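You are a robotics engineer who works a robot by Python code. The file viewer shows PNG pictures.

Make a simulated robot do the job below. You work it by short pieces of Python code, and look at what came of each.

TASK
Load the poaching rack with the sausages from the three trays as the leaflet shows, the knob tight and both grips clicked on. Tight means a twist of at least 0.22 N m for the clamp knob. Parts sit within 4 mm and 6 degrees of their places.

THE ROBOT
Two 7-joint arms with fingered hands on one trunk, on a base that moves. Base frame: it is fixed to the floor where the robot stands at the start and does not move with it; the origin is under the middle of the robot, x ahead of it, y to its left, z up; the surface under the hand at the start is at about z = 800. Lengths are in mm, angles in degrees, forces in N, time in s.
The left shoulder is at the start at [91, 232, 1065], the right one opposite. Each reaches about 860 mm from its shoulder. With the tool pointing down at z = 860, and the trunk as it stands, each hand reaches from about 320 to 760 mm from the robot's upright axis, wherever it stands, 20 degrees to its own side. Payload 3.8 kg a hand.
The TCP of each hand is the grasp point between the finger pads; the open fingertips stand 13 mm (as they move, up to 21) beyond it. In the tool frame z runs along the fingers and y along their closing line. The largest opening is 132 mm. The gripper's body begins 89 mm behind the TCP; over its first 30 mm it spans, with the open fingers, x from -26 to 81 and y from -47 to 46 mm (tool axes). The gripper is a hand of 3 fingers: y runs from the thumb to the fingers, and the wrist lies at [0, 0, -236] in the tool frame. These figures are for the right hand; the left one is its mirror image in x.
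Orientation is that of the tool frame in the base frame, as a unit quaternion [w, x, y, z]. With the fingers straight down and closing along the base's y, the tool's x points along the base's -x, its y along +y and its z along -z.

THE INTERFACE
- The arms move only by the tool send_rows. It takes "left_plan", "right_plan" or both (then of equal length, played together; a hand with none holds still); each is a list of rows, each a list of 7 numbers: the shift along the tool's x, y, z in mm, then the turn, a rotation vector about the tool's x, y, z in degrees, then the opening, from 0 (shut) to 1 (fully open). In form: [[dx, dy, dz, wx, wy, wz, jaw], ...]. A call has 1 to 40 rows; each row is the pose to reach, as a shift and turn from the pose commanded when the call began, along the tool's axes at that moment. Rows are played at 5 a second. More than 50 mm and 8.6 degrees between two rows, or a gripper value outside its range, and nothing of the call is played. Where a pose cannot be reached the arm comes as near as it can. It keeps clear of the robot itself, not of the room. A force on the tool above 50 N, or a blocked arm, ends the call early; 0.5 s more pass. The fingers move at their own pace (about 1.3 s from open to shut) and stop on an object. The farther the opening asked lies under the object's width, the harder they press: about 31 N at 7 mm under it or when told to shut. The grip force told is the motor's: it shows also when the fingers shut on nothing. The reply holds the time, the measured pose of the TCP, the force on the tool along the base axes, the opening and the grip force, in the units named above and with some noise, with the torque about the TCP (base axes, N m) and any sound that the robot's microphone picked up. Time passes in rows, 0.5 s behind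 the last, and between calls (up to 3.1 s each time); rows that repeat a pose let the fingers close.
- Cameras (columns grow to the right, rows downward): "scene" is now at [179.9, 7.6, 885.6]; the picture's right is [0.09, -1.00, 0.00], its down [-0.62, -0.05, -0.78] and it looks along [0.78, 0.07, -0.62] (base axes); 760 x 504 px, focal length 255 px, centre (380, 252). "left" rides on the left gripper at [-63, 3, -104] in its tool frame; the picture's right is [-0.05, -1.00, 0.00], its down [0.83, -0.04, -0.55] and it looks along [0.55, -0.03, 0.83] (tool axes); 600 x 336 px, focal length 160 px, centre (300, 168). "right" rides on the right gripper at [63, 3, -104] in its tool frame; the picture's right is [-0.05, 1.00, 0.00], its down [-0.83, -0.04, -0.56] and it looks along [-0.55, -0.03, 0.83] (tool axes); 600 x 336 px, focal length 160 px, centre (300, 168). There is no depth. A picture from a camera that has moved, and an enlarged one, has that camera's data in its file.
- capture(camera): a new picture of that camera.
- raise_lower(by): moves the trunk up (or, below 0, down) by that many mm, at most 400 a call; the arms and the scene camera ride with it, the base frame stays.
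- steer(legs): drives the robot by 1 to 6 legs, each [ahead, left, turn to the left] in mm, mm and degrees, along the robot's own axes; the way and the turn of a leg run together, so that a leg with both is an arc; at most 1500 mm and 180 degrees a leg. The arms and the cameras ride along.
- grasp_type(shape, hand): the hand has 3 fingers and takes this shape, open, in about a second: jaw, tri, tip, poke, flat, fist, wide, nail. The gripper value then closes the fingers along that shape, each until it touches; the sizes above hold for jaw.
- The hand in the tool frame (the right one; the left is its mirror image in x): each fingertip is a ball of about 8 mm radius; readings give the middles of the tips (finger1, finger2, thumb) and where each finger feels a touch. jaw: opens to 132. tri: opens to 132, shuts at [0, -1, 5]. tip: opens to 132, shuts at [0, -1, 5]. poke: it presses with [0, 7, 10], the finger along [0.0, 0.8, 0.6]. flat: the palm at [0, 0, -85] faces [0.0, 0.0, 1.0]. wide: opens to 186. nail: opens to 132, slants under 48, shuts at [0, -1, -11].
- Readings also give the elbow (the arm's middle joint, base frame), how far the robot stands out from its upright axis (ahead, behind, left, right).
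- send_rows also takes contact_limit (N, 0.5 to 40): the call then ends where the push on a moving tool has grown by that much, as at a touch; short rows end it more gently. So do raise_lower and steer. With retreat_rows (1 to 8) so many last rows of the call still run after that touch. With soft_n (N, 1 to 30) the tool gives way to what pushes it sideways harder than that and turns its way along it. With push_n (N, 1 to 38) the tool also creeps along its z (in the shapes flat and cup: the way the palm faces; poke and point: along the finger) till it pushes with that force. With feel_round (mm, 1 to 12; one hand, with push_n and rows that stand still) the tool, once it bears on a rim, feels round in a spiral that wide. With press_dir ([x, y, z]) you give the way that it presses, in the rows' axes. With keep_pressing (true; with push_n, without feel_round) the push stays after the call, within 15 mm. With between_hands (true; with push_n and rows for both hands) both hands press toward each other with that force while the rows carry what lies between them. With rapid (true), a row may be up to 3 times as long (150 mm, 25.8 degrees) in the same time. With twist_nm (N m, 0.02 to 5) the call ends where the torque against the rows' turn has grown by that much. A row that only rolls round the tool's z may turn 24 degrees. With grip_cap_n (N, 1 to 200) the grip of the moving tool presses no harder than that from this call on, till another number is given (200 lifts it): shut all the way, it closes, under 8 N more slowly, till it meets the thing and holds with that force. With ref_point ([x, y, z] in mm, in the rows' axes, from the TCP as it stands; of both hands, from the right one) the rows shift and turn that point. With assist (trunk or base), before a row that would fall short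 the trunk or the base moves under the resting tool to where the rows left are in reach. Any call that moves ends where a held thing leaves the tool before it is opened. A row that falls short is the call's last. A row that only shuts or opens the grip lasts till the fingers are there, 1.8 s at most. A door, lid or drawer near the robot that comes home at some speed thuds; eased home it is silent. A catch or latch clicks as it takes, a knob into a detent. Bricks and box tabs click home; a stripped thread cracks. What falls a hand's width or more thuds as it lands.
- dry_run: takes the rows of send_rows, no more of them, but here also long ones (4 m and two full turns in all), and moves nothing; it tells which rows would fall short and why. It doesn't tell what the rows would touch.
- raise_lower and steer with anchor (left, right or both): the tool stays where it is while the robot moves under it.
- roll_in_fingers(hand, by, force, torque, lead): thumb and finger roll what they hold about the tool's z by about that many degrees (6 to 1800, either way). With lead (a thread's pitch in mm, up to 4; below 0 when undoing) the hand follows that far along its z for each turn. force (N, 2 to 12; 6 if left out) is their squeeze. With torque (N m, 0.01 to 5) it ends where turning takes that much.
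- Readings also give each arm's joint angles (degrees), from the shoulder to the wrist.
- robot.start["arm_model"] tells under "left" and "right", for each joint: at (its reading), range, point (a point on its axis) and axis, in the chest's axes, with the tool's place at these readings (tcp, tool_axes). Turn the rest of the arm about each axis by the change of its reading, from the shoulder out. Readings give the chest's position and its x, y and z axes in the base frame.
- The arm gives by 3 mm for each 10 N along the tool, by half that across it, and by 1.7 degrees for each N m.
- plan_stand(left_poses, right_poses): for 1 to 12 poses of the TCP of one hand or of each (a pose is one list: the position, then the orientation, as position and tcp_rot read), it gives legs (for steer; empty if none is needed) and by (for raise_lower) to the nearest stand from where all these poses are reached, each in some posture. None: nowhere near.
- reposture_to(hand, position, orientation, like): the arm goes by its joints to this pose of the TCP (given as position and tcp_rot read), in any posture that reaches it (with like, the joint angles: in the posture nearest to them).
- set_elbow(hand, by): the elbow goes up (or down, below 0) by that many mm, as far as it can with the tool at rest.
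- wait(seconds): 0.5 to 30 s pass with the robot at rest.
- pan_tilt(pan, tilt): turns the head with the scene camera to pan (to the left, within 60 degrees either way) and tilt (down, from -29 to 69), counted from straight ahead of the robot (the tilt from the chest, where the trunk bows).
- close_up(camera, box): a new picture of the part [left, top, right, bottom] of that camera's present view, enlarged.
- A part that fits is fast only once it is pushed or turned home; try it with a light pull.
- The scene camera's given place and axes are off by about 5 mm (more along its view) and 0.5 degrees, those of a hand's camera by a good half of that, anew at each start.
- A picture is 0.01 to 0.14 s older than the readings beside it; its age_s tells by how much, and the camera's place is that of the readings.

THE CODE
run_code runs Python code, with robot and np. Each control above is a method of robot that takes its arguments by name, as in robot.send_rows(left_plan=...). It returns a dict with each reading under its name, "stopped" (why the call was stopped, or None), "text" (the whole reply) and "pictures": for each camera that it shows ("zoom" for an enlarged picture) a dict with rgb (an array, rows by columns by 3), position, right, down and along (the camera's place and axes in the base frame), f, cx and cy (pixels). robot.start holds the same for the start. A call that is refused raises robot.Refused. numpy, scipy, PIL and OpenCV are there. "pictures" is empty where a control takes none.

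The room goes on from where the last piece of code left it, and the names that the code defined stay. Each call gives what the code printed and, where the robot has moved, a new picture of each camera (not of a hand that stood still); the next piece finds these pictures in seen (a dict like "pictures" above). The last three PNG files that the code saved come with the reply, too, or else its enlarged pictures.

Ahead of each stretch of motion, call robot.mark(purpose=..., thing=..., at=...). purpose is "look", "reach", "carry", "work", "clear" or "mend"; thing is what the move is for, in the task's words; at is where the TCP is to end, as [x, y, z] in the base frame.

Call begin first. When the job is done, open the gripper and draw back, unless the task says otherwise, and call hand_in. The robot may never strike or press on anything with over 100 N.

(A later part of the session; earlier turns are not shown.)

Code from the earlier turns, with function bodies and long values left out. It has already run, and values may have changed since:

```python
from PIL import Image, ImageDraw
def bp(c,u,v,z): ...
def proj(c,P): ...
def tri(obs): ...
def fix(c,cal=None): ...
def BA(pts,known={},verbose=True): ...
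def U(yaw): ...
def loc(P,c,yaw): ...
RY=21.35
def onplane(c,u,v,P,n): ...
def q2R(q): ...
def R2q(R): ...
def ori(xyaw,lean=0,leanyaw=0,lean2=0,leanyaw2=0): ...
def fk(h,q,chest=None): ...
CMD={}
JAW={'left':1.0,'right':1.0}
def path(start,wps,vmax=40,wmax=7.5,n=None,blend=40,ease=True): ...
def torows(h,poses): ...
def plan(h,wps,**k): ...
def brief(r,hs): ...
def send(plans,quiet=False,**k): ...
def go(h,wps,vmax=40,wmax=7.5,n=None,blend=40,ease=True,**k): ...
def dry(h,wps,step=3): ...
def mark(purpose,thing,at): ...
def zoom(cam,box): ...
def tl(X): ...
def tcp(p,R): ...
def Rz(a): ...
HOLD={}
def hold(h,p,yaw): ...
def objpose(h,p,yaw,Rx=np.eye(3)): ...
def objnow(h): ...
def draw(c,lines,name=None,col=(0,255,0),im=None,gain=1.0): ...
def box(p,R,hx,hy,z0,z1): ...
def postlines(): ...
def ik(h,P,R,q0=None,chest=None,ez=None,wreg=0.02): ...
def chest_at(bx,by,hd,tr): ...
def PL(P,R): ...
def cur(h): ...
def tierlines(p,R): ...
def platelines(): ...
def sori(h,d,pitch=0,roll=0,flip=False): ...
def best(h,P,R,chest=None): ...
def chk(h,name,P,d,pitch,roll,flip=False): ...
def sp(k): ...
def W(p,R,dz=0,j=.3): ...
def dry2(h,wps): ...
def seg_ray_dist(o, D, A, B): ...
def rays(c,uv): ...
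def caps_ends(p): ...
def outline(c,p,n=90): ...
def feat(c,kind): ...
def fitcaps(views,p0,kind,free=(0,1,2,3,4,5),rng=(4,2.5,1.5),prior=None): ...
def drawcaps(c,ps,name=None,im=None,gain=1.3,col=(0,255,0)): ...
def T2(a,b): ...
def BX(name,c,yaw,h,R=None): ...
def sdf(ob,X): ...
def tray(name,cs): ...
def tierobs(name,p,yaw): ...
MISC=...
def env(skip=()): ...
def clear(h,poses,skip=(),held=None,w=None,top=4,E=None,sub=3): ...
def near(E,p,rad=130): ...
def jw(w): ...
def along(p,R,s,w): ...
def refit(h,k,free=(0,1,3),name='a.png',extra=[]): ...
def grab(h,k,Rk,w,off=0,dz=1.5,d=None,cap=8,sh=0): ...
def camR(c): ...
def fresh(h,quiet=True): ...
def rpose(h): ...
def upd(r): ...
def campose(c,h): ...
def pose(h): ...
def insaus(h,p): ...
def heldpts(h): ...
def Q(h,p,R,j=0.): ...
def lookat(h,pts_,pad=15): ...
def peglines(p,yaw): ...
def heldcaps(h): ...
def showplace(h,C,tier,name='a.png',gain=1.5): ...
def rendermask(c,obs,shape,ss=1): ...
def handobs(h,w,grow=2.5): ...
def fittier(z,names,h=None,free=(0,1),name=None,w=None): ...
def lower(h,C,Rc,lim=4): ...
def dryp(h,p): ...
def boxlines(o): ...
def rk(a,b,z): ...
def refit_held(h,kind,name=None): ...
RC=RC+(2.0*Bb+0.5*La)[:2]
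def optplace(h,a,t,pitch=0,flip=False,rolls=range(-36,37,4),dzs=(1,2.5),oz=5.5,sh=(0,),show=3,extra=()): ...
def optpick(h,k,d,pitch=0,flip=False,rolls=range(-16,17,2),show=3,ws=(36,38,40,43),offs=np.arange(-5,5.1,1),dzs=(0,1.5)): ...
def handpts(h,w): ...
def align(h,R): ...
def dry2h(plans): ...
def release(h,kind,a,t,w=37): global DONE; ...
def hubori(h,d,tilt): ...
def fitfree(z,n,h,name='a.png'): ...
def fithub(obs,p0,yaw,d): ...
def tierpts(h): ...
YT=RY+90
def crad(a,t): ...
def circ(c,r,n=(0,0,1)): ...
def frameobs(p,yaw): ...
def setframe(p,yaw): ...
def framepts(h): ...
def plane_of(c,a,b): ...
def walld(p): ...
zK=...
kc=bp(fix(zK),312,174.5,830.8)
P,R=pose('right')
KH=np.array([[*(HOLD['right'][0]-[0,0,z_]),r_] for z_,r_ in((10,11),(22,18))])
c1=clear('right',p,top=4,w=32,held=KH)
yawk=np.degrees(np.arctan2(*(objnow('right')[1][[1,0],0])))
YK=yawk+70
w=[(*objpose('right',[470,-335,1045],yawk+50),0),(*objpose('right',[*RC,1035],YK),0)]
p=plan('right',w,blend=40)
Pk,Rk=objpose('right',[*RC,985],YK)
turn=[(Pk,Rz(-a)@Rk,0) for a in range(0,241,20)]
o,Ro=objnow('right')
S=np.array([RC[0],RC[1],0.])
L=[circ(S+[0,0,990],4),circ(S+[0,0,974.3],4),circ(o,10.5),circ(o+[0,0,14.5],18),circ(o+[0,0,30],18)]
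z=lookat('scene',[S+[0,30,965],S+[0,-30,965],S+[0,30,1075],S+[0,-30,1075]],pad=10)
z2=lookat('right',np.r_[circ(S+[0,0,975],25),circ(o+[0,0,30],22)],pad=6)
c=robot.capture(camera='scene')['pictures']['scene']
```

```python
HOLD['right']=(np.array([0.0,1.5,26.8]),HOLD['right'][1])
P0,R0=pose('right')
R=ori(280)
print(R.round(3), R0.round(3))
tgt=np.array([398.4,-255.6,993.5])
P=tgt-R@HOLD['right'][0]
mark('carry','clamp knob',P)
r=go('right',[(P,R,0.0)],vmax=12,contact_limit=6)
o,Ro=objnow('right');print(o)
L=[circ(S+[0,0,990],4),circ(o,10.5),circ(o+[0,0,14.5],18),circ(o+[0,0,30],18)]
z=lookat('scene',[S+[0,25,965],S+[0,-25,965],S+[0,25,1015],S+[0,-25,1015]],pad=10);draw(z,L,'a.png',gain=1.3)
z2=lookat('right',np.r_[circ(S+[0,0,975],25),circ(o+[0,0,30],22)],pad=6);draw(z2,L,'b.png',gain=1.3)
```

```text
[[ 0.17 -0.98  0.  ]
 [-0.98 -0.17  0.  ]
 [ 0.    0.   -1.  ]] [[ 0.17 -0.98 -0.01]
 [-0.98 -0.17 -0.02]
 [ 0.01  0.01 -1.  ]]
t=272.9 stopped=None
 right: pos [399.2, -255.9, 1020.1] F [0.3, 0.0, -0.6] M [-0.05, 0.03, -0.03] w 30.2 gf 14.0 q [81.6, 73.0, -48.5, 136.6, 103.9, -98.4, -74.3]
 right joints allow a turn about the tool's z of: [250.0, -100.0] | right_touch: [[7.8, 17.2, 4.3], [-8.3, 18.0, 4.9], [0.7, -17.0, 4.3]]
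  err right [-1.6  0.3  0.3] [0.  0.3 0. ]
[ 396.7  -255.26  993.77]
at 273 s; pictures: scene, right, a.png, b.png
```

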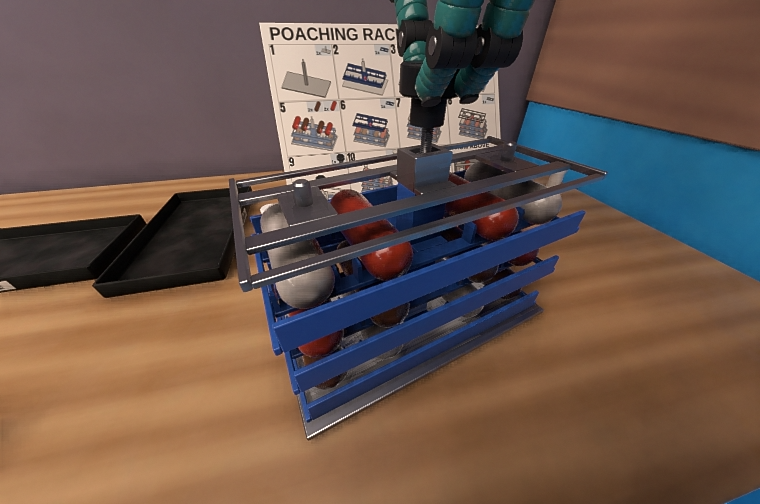

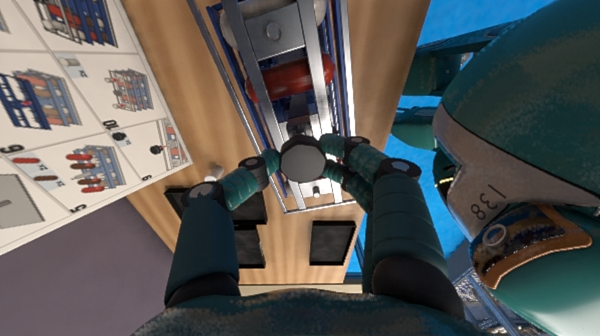

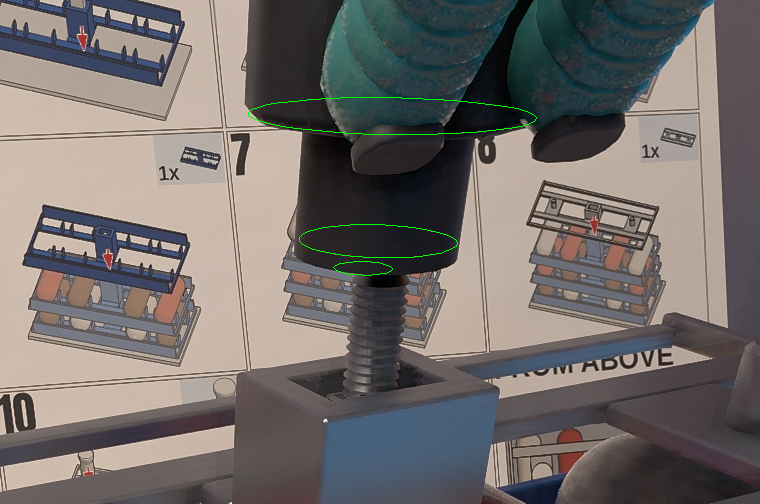

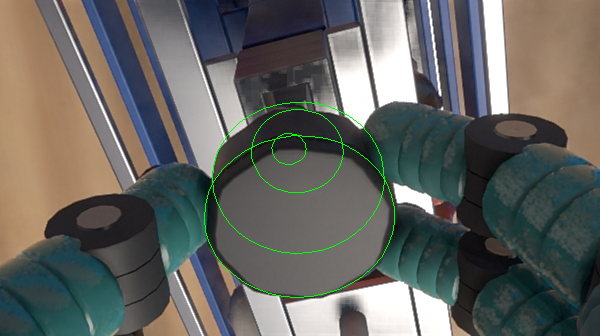

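```python
Pc,Rc=CMD['right']
P1=Pc+np.array([1.4,-0.4,-1.0])
mark('work','clamp knob',P1+[0,0,-3])
r=send({'right':[(P1,Rc,0.0)]*6},push_n=4)
o,Ro=objnow('right');print(o)
L=[circ(S+[0,0,990],4),circ(o,10.5),circ(o+[0,0,14.5],18),circ(o+[0,0,30],18)]
z=lookat('scene',[S+[0,25,965],S+[0,-25,965],S+[0,25,1015],S+[0,-25,1015]],pad=10);draw(z,[],'a.png',gain=1.3)
z2=lookat('right',np.r_[circ(S+[0,0,975],25),circ(o+[0,0,30],22)],pad=6);draw(z2,L,'b.png',gain=1.3)
```

```text
t=274.4 stopped=None
 right: pos [402.2, -257.1, 1017.9] F [-1.0, -0.4, 2.7] M [-0.02, -0.01, -0.01] w 30.3 gf 14.4 q [81.2, 73.2, -48.7, 136.7, 103.1, -98.3, -74.6]
 right joints allow a turn about the tool's z of: [250.0, -100.0] | left_mean force: [0.09, -0.07, 0.31] | right_mean force: [-0.85, -0.29, 4.01] | right_touch: [[8.2, 17.0, 4.7], [-9.5, 17.9, 5.0], [0.6, -17.0, 3.9]]
  err right [ 1.   0.7 -1.5] [-0.  -0.2  0. ]
[ 400.89 -255.32  990.96]
at 274 s; pictures: scene, a.png, b.png
```

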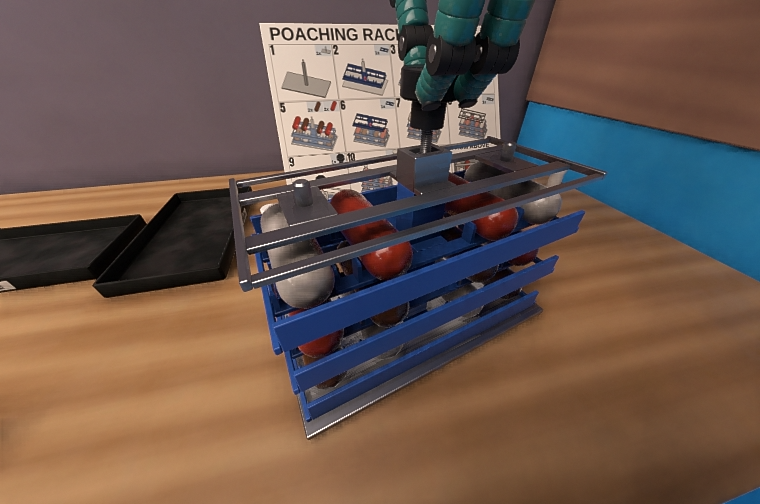

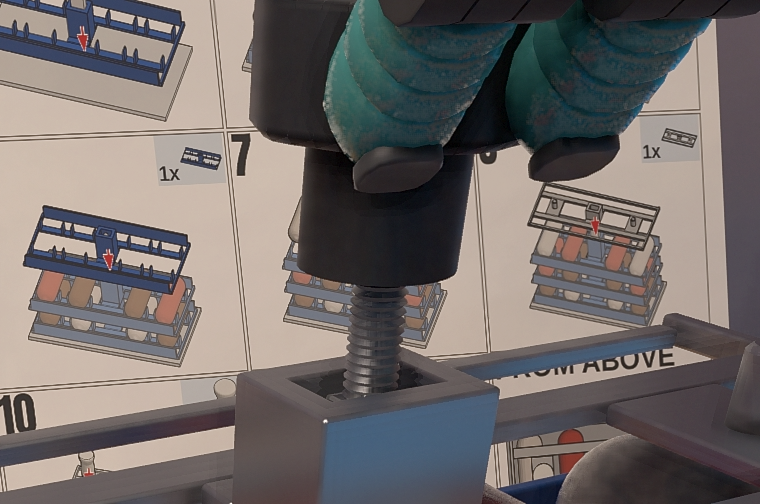

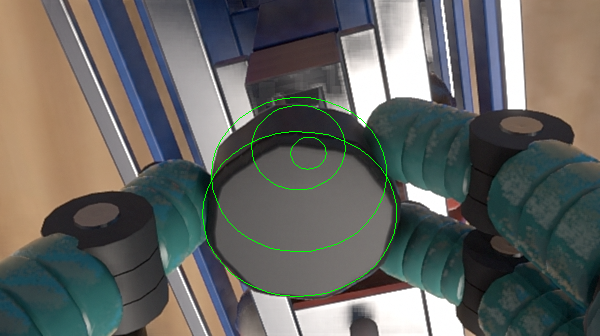

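```python
P0,R0=pose('right')
rows=[]
d=R0.T@np.array([-2.0,-0.3,0])
for k in [0.33,0.66,1,1,1,1]:
    rows.append([*(d*k),0,0,0,0.0])
r=upd(robot.send_rows(right_plan=[[float(x) for x in w] for w in rows],push_n=4));CMD.pop('right',None);brief(r,['right'])
o,Ro=objnow('right');print(o)
L=[circ(S+[0,0,990],4),circ(o,10.5),circ(o+[0,0,14.5],18),circ(o+[0,0,30],18)]
z=lookat('scene',[S+[0,25,965],S+[0,-25,965],S+[0,25,1015],S+[0,-25,1015]],pad=10);draw(z,[],'a.png',gain=1.3)
z2=lookat('right',np.r_[circ(S+[0,0,975],25),circ(o+[0,0,30],22)],pad=6);draw(z2,L,'b.png',gain=1.3)
```

```text
t=275.8 stopped=None
 right: pos [400.8, -256.8, 1016.1] F [0.7, -0.3, 4.9] M [-0.03, -0.01, -0.03] w 30.3 gf 14.0 q [81.2, 73.1, -48.6, 137.0, 103.0, -98.3, -74.2]
 right joints allow a turn about the tool's z of: [250.0, -100.0] | left_mean force: [0.43, -0.05, -0.34] | right_mean force: [1.25, 0.18, 3.99] | right_touch: [[7.4, 17.2, 4.7], [-8.0, 17.4, 4.8], [1.6, -16.3, 3.5]]
[ 399.67 -256.69  989.8 ]
at 276 s; pictures: scene, a.png, b.png
```

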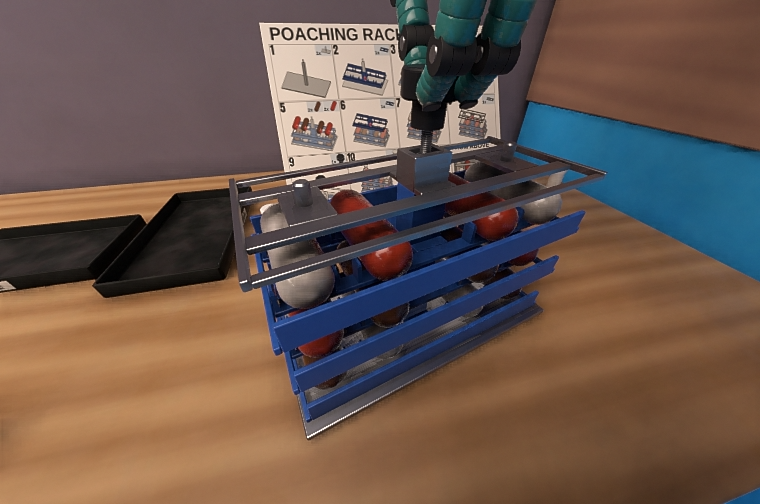

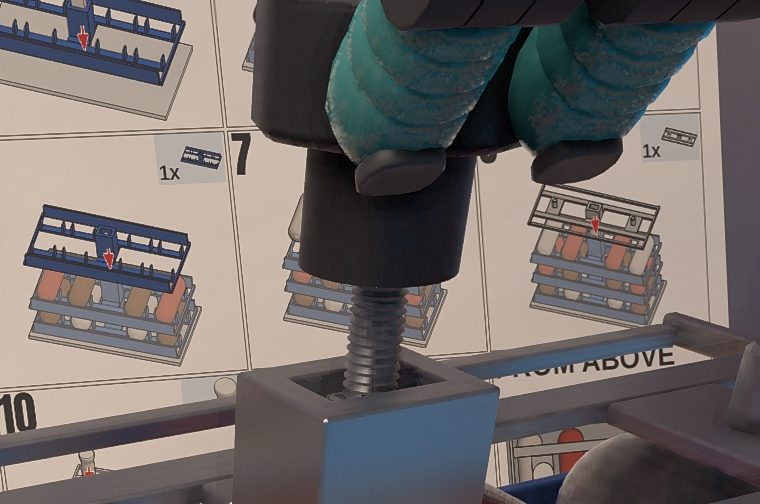

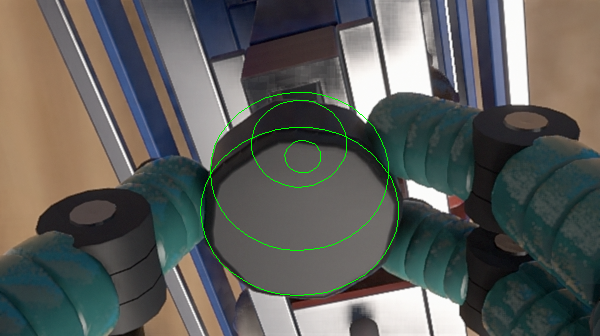

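```python
angs=[8,24,46,68,90,112,134,156,172,180,180,180]
rows=[[0,0,0,0,0,float(a),0.0] for a in angs]
mark('work','clamp knob',pose('right')[0])
try:
    r=upd(robot.send_rows(right_plan=rows,push_n=4,twist_nm=0.15,ref_point=[0,1.4,0]));CMD.pop('right',None);brief(r,['right'])
except robot.Refused as e: print('refused',e)
o,Ro=objnow('right');print(o)
L=[circ(S+[0,0,990],4),circ(o,10.5),circ(o+[0,0,14.5],18),circ(o+[0,0,30],18)]
z=lookat('scene',[S+[0,25,965],S+[0,-25,965],S+[0,25,1015],S+[0,-25,1015]],pad=10);draw(z,[],'a.png',gain=1.3)
z2=lookat('right',np.r_[circ(S+[0,0,975],25),circ(o+[0,0,30],22)],pad=6);draw(z2,L,'b.png',gain=1.3)
```

```text
t=278.6 stopped=None
 right: pos [396.2, -255.5, 1007.7] F [-3.0, 4.9, 3.2] M [-0.01, 0.07, 0.04] w 29.5 gf 14.3 q [87.3, 75.7, -58.2, 138.1, 102.7, -91.9, 105.5]
 right joints allow a turn about the tool's z of: [70.0, -280.0] | left_mean force: [0.19, -0.33, 0.07] | right_mean force: [-3.46, 5.89, 1.28] | right_touch: [[8.6, 16.8, 4.9], [-8.9, 17.2, 3.5], [1.4, -17.0, 4.0]]
[ 398.9  -254.17  980.71]
at 279 s; pictures: scene, right, a.png, b.png
```

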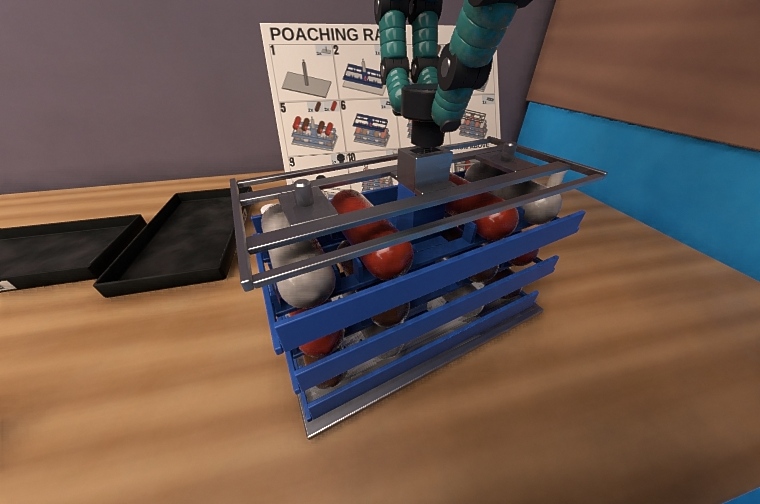

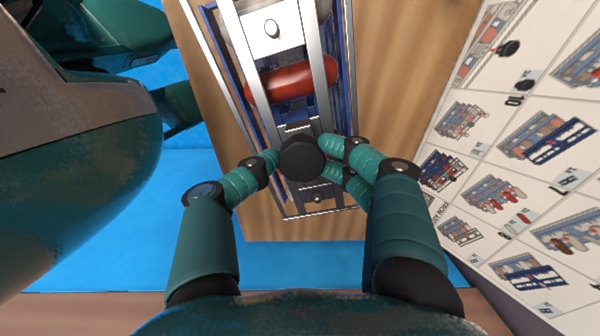

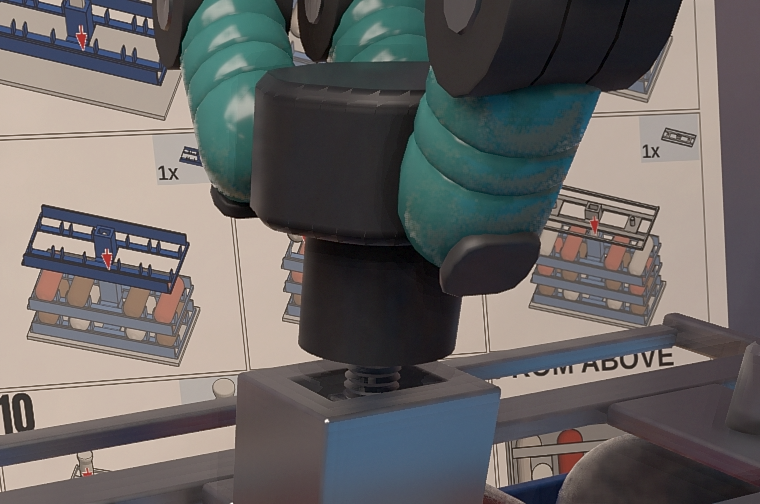

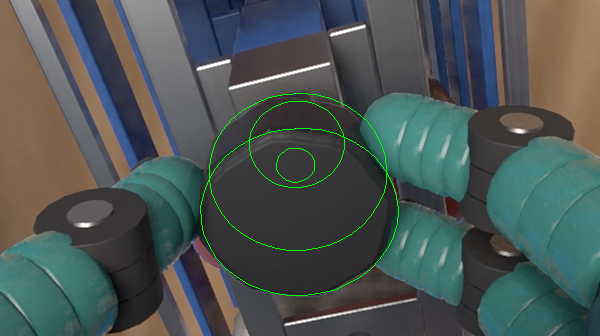

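```python
P0,R0=pose('right')
d=R0.T@np.array([-0.7,1.2,0])
rows=[[*map(float,d*k),0,0,0,0.0] for k in [0.5,1,1,1,1]]
r=upd(robot.send_rows(right_plan=rows,push_n=4));CMD.pop('right',None);brief(r,['right'])
o,Ro=objnow('right');print(o)
z=lookat('scene',[S+[0,25,965],S+[0,-25,965],S+[0,25,1015],S+[0,-25,1015]],pad=10);draw(z,[],'a.png',gain=1.3)
```

```text
t=279.8 stopped=None
 right: pos [396.2, -255.4, 1007.8] F [-3.4, 4.1, 3.1] M [0.02, 0.03, 0.01] w 29.5 gf 14.2 q [87.4, 75.5, -58.2, 138.0, 102.8, -92.0, 105.5]
 right joints allow a turn about the tool's z of: [70.0, -280.0] | left_mean force: [0.14, -0.35, -0.01] | right_mean force: [-3.27, 4.49, 3.97] | right_touch: [[7.8, 16.8, 4.5], [-8.9, 17.5, 3.9], [1.0, -17.1, 4.7]]
[ 398.75 -254.01  980.84]
at 280 s; pictures: scene, a.png
```

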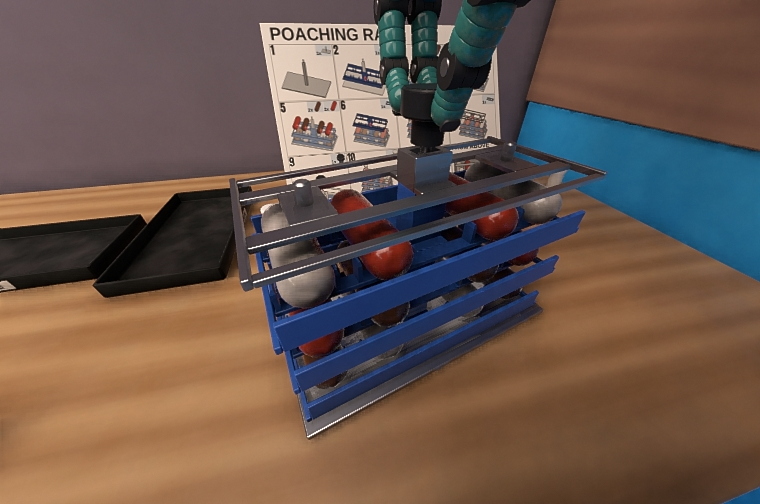

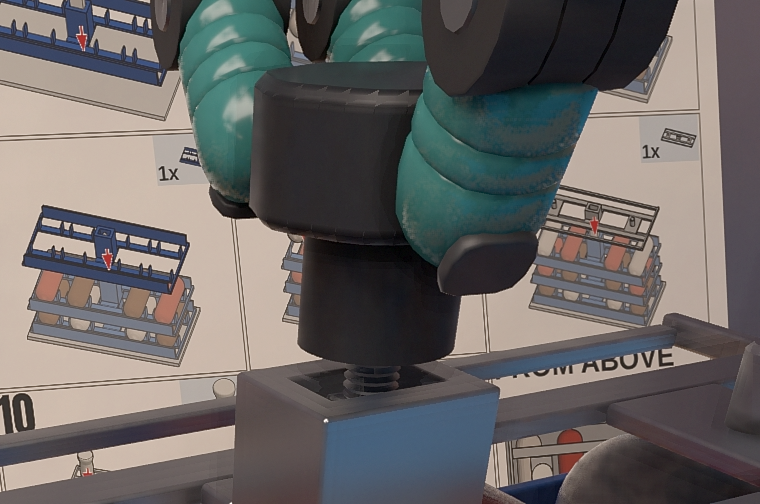

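```python
mark('work','clamp knob',pose('right')[0]+[0,0,-5.5])
r=upd(robot.roll_in_fingers(hand='right',by=1800,lead=1.25,torque=0.1));CMD.pop('right',None);brief(r,['right'])
o,Ro=objnow('right');print(o)
z=lookat('scene',[S+[0,25,965],S+[0,-25,965],S+[0,25,1015],S+[0,-25,1015]],pad=10);draw(z,[],'a.png',gain=1.3)
```

```text
t=347.3 stopped=None
 right: pos [398.1, -255.6, 1001.8] F [-0.3, 0.5, -0.2] M [0.0, 0.0, -0.01] w 42.1 gf 0.0 q [79.2, 72.5, -49.5, 138.1, 100.3, -96.9, 156.9]
 fingers rolled: 1130.0 | strokes: 7 | left_mean force: [0.02, 0.09, 0.06] | right_mean force: [0.27, -0.07, 0.2]
[ 399.53 -256.82  974.71]
at 347 s; pictures: scene, right, a.png
```

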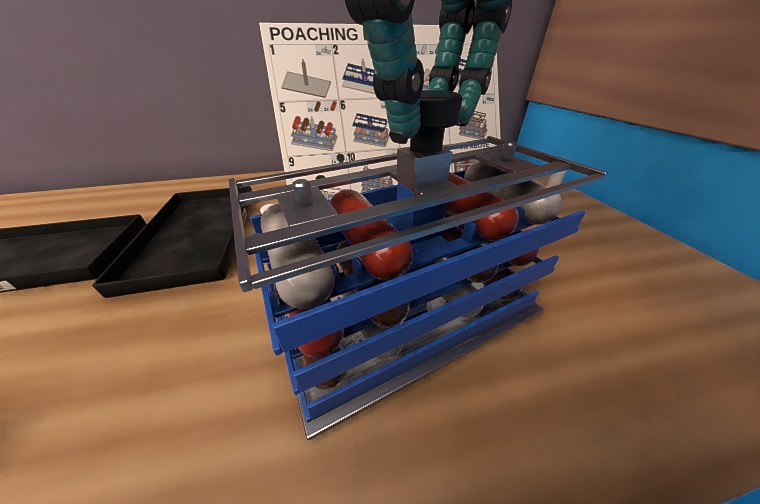

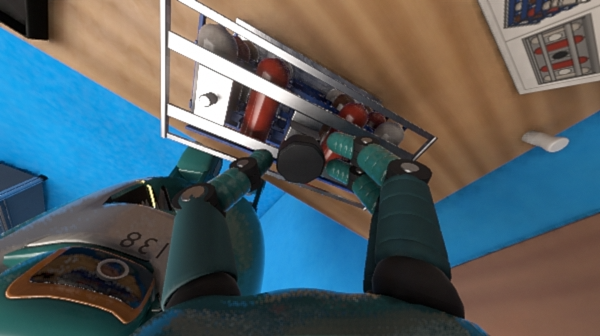

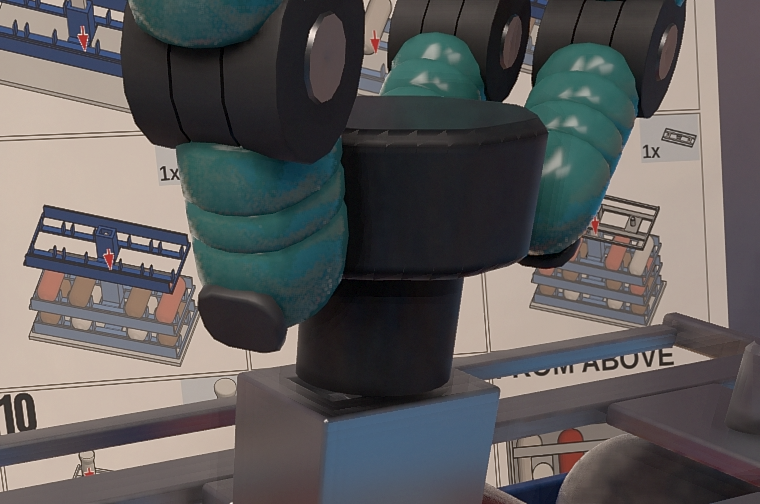

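```python
print(r['text'])
z=lookat('scene',[S+[0,15,968],S+[0,-18,968],S+[0,15,985],S+[0,-18,985]],pad=3);draw(z,[],'a.png',gain=1.6)
```

```text
clock: 347.3
left_position: [276.8, 153.1, 1150.2]
left_tcp_rot: [0.071, 0.992, -0.015, 0.102]
left_contact_force: [0.1, -0.1, 0.3]
left_mean force: [0.02, 0.09, 0.06]
left_moment: [-0.01, -0.02, 0.01]
left_width: 41.3
left_gripper_force: 0.0
left_shape: jaw
left_fingertips: [[-12.2, 27.3, 5.4], [11.6, 28.4, 5.7], [0.5, -30.6, 3.8]]
left_joint angles: [102.5, 81.1, -59.6, 108.3, -64.0, 92.4, 111.9]
left_elbow: [-41.1, 268.4, 1285.8]
right_position: [398.1, -255.6, 1001.8]
right_tcp_rot: [-0.002, 0.908, 0.42, 0.005]
right_contact_force: [-0.3, 0.5, -0.2]
right_mean force: [0.27, -0.07, 0.2]
right_moment: [0.0, 0.0, -0.01]
right_width: 42.1
right_gripper_force: 0.0
right_shape: tip
right_fingertips: [[12.2, 29.4, 4.6], [-12.0, 28.7, 4.8], [0.7, -30.0, 4.1]]
right_joint angles: [79.2, 72.5, -49.5, 138.1, 100.3, -96.9, 156.9]
right_elbow: [502.6, -533.8, 1196.2]
trunk travel left (down, up): [-467.0, 15.0]
robot x, y, heading: [37.5, -255.1, 32.3]
stands out: [468.0, 280.0, 553.0, 552.0]
chest position: [30.2, -258.7, 1171.5]
chest axes: [[0.8286, 0.5257, -0.1925], [-0.5358, 0.8444, 0.0], [0.1626, 0.1031, 0.9813]]
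head pan, tilt: [-37.9, 38.0]
fingers rolled: 1130.0
strokes: 7
at 347 s; pictures: a.png
```

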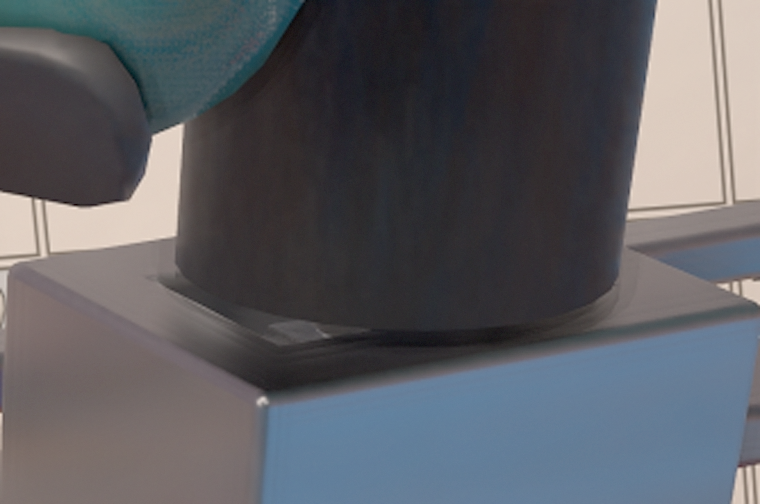

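```python
ref_scene=robot.capture(camera='scene')['pictures']['scene']
r=upd(robot.roll_in_fingers(hand='right',by=400,lead=1.25,torque=0.1));CMD.pop('right',None);brief(r,['right'])
o,Ro=objnow('right');print(o)
z=lookat('scene',[S+[0,15,968],S+[0,-18,968],S+[0,15,985],S+[0,-18,985]],pad=3);draw(z,[],'a.png',gain=1.6)
```

```text
t=390.0 stopped=the twist at the wrist rose to the torque asked for
 right: pos [398.9, -256.5, 998.7] F [0.7, -0.2, -0.8] M [-0.02, 0.0, 0.01] w 38.8 gf 0.1 q [72.4, 68.4, -41.4, 138.0, 98.6, -103.1, 11.9]
 fingers rolled: 354.0 | strokes: 5 | stopped: the twist at the wrist rose to the torque asked for | left_mean force: [-0.17, 0.07, 0.14] | right_mean force: [0.0, -0.19, 0.09]
[ 397.51 -254.84  973.19]
at 390 s; pictures: scene, right, a.png
```

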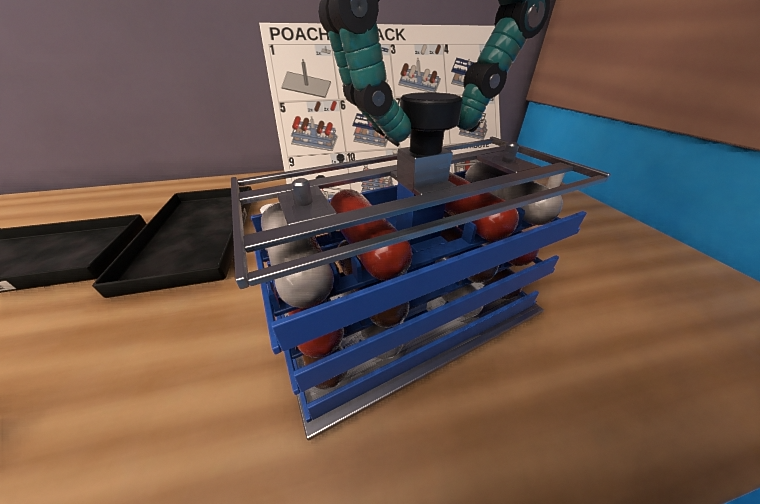

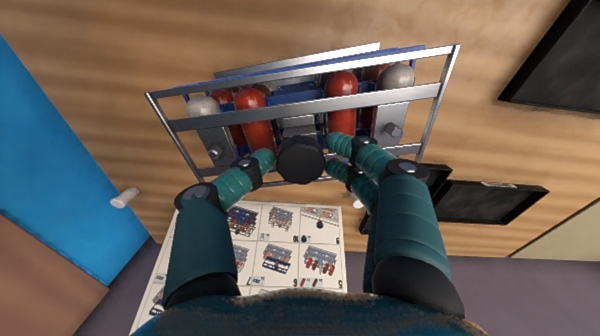

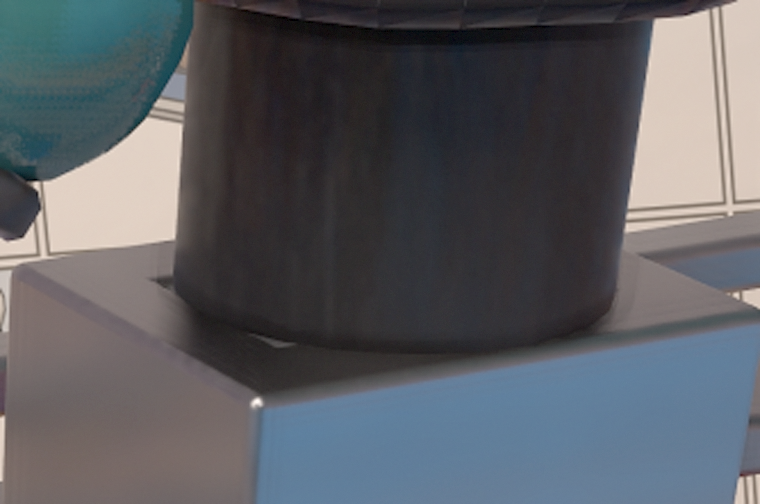

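```python
mark('work','clamp knob',pose('right')[0])
r=upd(robot.send_rows(right_plan=[[0,0,0,0,0,0,0.0]],grip_cap_n=25));JAW['right']=0.0;brief(r,['right'])
rows=[[0,0,0,0,0,float(a),0.0] for a in np.arange(1,11)*2.5]
r=upd(robot.send_rows(right_plan=rows,twist_nm=0.3,ref_point=[0,1.4,0]));CMD.pop('right',None);brief(r,['right'])
c=robot.capture(camera='scene')['pictures']['scene']
a=ref_scene['rgb'].astype(float);b=c['rgb'].astype(float)
Image.fromarray(np.clip(128+2*(b-a),0,255).astype(np.uint8)).save('a.png')
```

```text
t=391.3 stopped=None
 right: pos [398.5, -257.4, 998.6] F [1.2, -1.4, -0.8] M [0.02, -0.03, 0.06] w 29.8 gf 23.3 q [72.2, 68.4, -41.4, 138.0, 98.5, -103.0, 11.8]
 right joints allow a turn about the tool's z of: [160.0, -180.0] | left_mean force: [-0.19, -0.05, -0.22] | right_mean force: [0.23, -0.3, -0.05] | right_touch: [[8.2, 17.3, 4.1], [-9.2, 17.4, 4.8], [0.8, -18.0, 3.4]]
t=393.9 stopped=stopped in row 6 (right hand): the torque grew by the amount asked; the commanded pose is now the measured one
 right: pos [398.3, -257.5, 998.5] F [-0.3, -0.7, 0.6] M [-0.01, -0.01, 0.2] w 29.5 gf 25.1 q [75.0, 70.4, -44.9, 138.3, 99.1, -100.2, 23.6]
 right joints allow a turn about the tool's z of: [150.0, -190.0] | stopped in row 6 (right hand): the torque grew by the amount asked; the commanded pose is now the measured one | right_touch: [[7.9, 17.6, 5.1], [-9.3, 16.1, 4.7], [0.9, -16.6, 4.1]]
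at 394 s; pictures: scene, right, a.png
```

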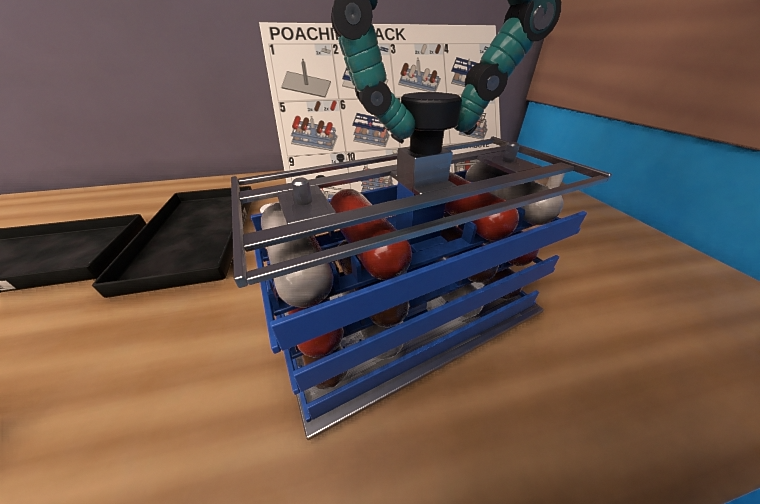

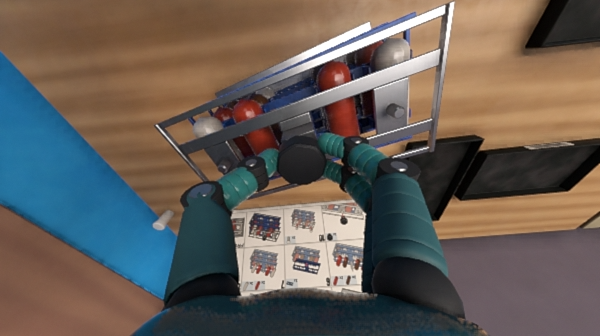

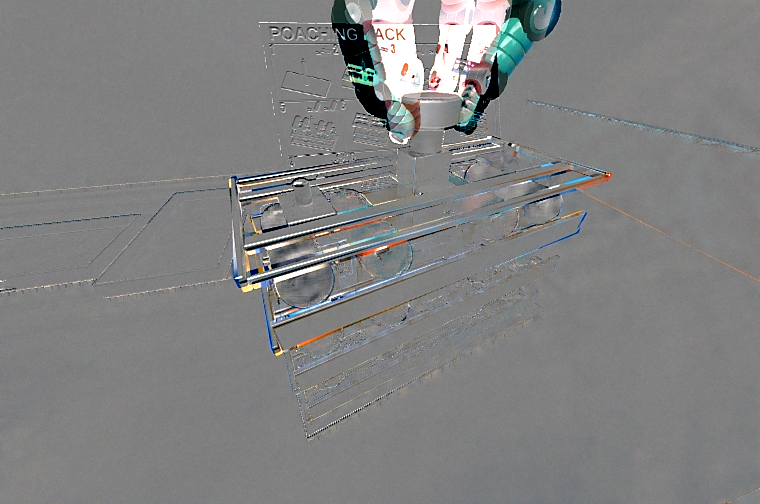

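```python
rows=[[0,0,0,0,0,float(a),0.0] for a in [0.8,1.6,2.4,3.2,4.0,4.0,4.0]]
r=upd(robot.send_rows(right_plan=rows,twist_nm=0.2,ref_point=[0,1.4,0]));CMD.pop('right',None);brief(r,['right'])
c=robot.capture(camera='scene')['pictures']['scene']
b2=c['rgb'].astype(float)
Image.fromarray(np.clip(128+2*(b2-b),0,255).astype(np.uint8)).save('a.png')
```

```text
t=396.2 stopped=None
 right: pos [398.2, -257.5, 998.5] F [1.6, -0.3, 0.3] M [0.02, -0.01, 0.35] w 29.5 gf 25.0 q [75.2, 70.5, -45.0, 138.4, 99.1, -100.0, 27.0]
 right joints allow a turn about the tool's z of: [140.0, -200.0] | left_mean force: [-0.13, 0.5, -0.11] | right_mean force: [0.78, -0.43, 0.76] | right_touch: [[8.0, 17.3, 5.2], [-9.8, 16.9, 4.9], [1.0, -17.9, 3.9]]
at 396 s; pictures: scene, right, a.png
```

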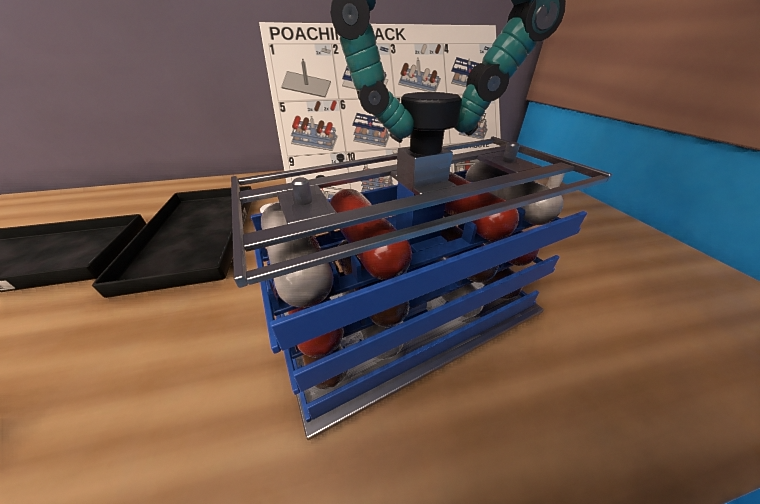

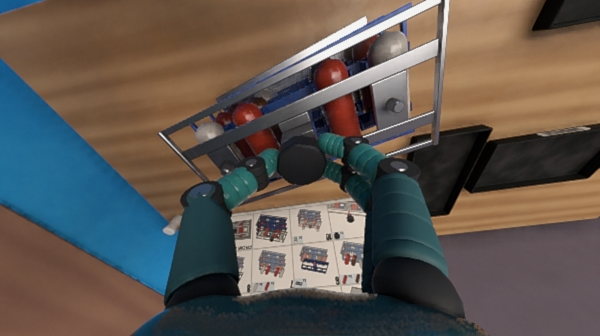

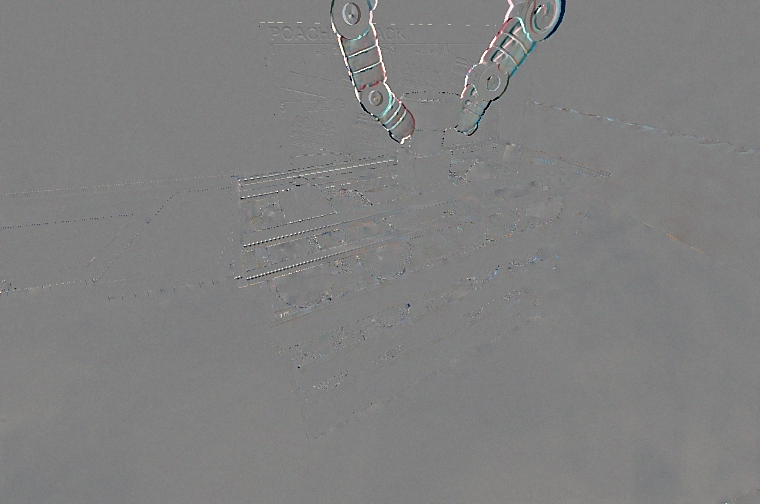

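```python
print(MISC)
pl=rk(85,0,962);pr=rk(-85,0,962);print(pl,pr)
def pinL(p): return [circ([p[0],p[1],955.5],5.3),circ([p[0],p[1],968.5],5.3)]
ims=[]
ZS={}
for cam in ['scene','right']:
    for nm,p in [('l',pl),('r',pr)]:
        z=lookat(cam,[p+[dx,dy,dz] for dx in(-12,12) for dy in(-12,12) for dz in(-12,12)],pad=3);ZS[cam,nm]=z
        ims.append(draw(z,pinL(p),gain=1.3).resize((600,400 if cam=='scene' else 336)))
im=Image.new('RGB',(1200,740))
for k,i in enumerate(ims): im.paste(i,((k%2)*600,(k//2)*400))
im.save('a.png')
```

```text
{'g1': ('cap', 'g1', array([577., -72., 805.]), array([577., -72., 840.]), 14), 'g2': ('cap', 'g2', array([ 693. , -617.5,  805. ]), array([ 693. , -617.5,  838. ]), 14.4), 'leaflet': ('box', 'leaflet', array([ 733.63, -294.11,  935.74]), array([[ 0.14,  0.48, -0.87],
       [-0.99,  0.07, -0.12],
       [ 0.  ,  0.87,  0.49]]), array([207. , 152. ,   2.5])), 'body': ('cap', 'body', array([  45., -250., 1030.]), array([  45., -250., 1080.]), 165), 'frame0': ('box', 'Fhub', array([ 398.48, -254.11,  963.  ]), array([[-0.36, -0.93,  0.  ],
       [ 0.93, -0.36,  0.  ],
       [ 0.  ,  0.  ,  1.  ]]), array([14.7, 11.6, 11. ])), 'frame1': ('box', 'Fweb', array([ 398.48, -254.11,  953.8 ]), array([[-0.36, -0.93,  0.  ],
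       [ 0.93, -0.36,  0.  ],
       [ 0.  ,  0.  ,  1.  ]]), array([14.7, 22. ,  1.8])), 'frame2': ('box', 'Frail', array([ 424.09, -244.09,  953.8 ]), array([[-0.36, -0.93,  0.  ],
       [ 0.93, -0.36,  0.  ],
       [ 0.  ,  0.  ,  1.  ]]), array([122. ,   6. ,   1.8])), 'frame3': ('box', 'Fside', array([ 450.64, -233.72,  954.  ]), array([[-0.36, -0.93,  0.  ],
       [ 0.93, -0.36,  0.  ],
       [ 0.  ,  0.  ,  1.  ]]), array([122. ,   2.5,   2. ])), 'frame4': ('box', 'Fend', array([ 443.44, -369.13,  954.  ]), array([[-0.36, -0.93,  0.  ],
       [ 0.93, -0.36,  0.  ],
       [ 0.  ,  0.  ,  1.  ]]), array([ 2., 59.,  2.])), 'frame5': ('box', 'Fpad', array([ 429.43, -333.27,  953.8 ]), array([[-0.36, -0.93,  0.  ],
       [ 0.93, -0.36,  0.  ],
       [ 0.  ,  0.  ,  1.  ]]), array([14. , 22. ,  1.8])), 'frame6': ('box', 'Fpin', array([ 429.43, -333.27,  962.  ]), array([[-0.36, -0.93,  0.  ],
       [ 0.93, -0.36,  0.  ],
       [ 0.  ,  0.  ,  1.  ]]), array([5., 5., 7.])), 'frame7': ('box', 'Frail', array([ 372.87, -264.12,  953.8 ]), array([[-0.36, -0.93,  0.  ],
       [ 0.93, -0.36,  0.  ],
       [ 0.  ,  0.  ,  1.  ]]), array([122. ,   6. ,   1.8])), 'frame8': ('box', 'Fside', array([ 346.32, -274.49,  954.  ]), array([[-0.36, -0.93,  0.  ],
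       [ 0.93, -0.36,  0.  ],
       [ 0.  ,  0.  ,  1.  ]]), array([122. ,   2.5,   2. ])), 'frame9': ('box', 'Fend', array([ 353.52, -139.08,  954.  ]), array([[-0.36, -0.93,  0.  ],
       [ 0.93, -0.36,  0.  ],
       [ 0.  ,  0.  ,  1.  ]]), array([ 2., 59.,  2.])), 'frame10': ('box', 'Fpad', array([ 367.54, -174.94,  953.8 ]), array([[-0.36, -0.93,  0.  ],
       [ 0.93, -0.36,  0.  ],
       [ 0.  ,  0.  ,  1.  ]]), array([14. , 22. ,  1.8])), 'frame11': ('box', 'Fpin', array([ 367.54, -174.94,  962.  ]), array([[-0.36, -0.93,  0.  ],
       [ 0.93, -0.36,  0.  ],
       [ 0.  ,  0.  ,  1.  ]]), array([5., 5., 7.])), 'wall': ('box', 'wall', array([ 306.67, -820.95,  577.  ]), array([[ 0.99, -0.13,  0.  ],
       [ 0.13,  0.99,  0.  ],
       [ 0.  ,  0.  ,  1.  ]]), array([900.,  50., 577.])), 'lbase': ('box', 'lbase', array([ 761.25, -286.3 ,  802.  ]), array([[ 0.99, -0.14,  0.  ],
       [ 0.14,  0.99,  0.  ],
       [ 0.  ,  0.  ,  1.  ]]), array([ 96., 207.,   2.]))}
[ 367.54 -174.94  962.  ] [ 429.43 -333.27  962.  ]
at 396 s; pictures: a.png
```

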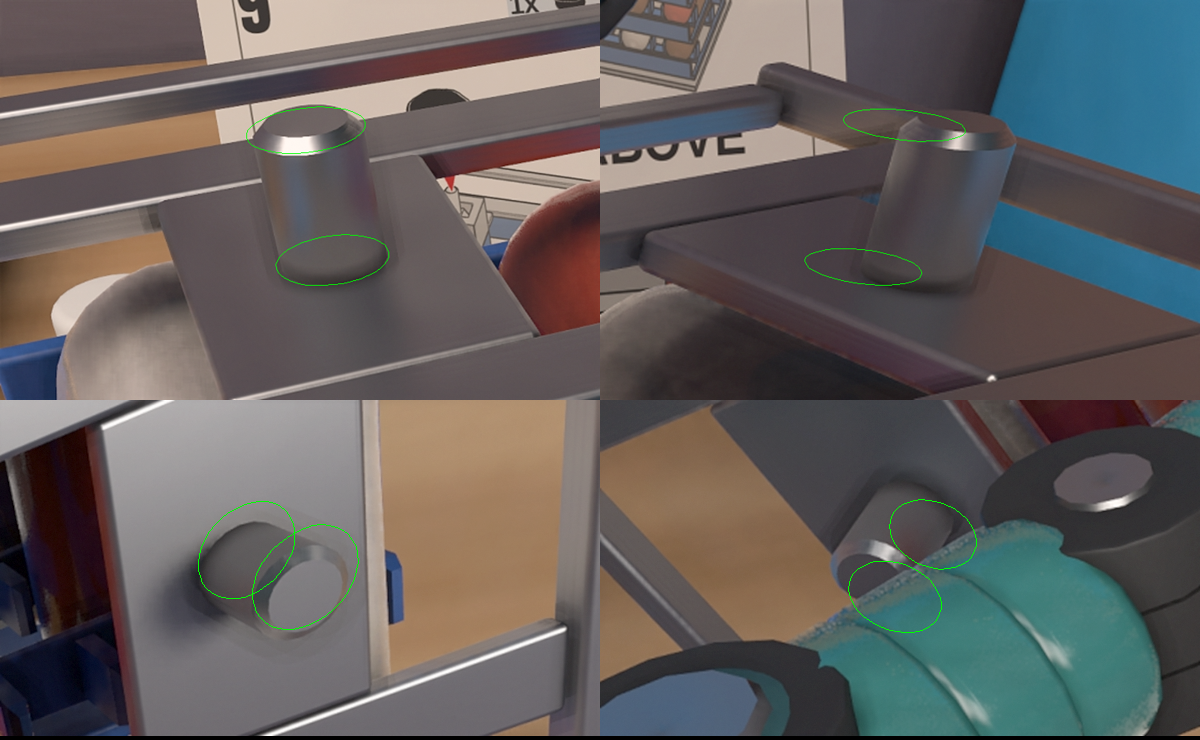

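```python
sx,sy=760/600,504/400
for nm,s,h in [('l',(307,124),(306,194)),('r',(358,124),(269,173))]:
    a=fix(ZS['scene',nm]);b=fix(ZS['right',nm])
    print(a['rgb'].shape,b['rgb'].shape)
    P,e=tri([(a,s[0]*sx,s[1]*sy),(b,*h)]);print(nm,P,e,loc(P,RC,RY))
    for z_ in (968.5,):
        print('  scene on z',onplane(a,s[0]*sx,s[1]*sy,[0,0,z_],np.array([0,0,1.])),' hand on z',onplane(b,*h,[0,0,z_],np.array([0,0,1.])))
g1=np.array([577,-72,801.]);g2=np.array([693,-617.5,801])
def gripL(g): return [circ(g,12),circ(g+[0,0,28],11),circ(g+[0,0,42],14.5),circ(g+[0,0,48],11)]
ims=[]
for cam,g in [('left',g1),('right',g1),('right',g2),('scene',g1)]:
    try:
        z=lookat(cam,[g+[dx,dy,dz] for dx in(-25,25) for dy in(-25,25) for dz in(-5,55)],pad=3);ZS[cam,tuple(g)]=z
        ims.append(draw(z,gripL(g),gain=1.1).resize((600,336)))
    except Exception as e: print(cam,e)
im=Image.new('RGB',(1200,672))
for k,i in enumerate(ims): im.paste(i,((k%2)*600,(k//2)*336))
im.save('a.png')
c=robot.capture(camera='left')['pictures']['left'];Image.fromarray(c['rgb']).save('b.png')
```

```text
(504, 760, 3) (336, 600, 3)
l [ 369.1  -174.6   968.52] [0.14, 0.14] [  1.6  84.8 968.5]
  scene on z [ 368.95 -174.75  968.5 ]  hand on z [ 369.12 -174.42  968.5 ]
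(504, 760, 3) (336, 600, 3)
r [ 424.53 -334.91  969.84] [0.49, 0.49] [ -5.2 -84.7 969.8]
  scene on z [ 429.35 -338.47  968.5 ]  hand on z [ 425.63 -335.26  968.5 ]
at 396 s; pictures: a.png, b.png
```

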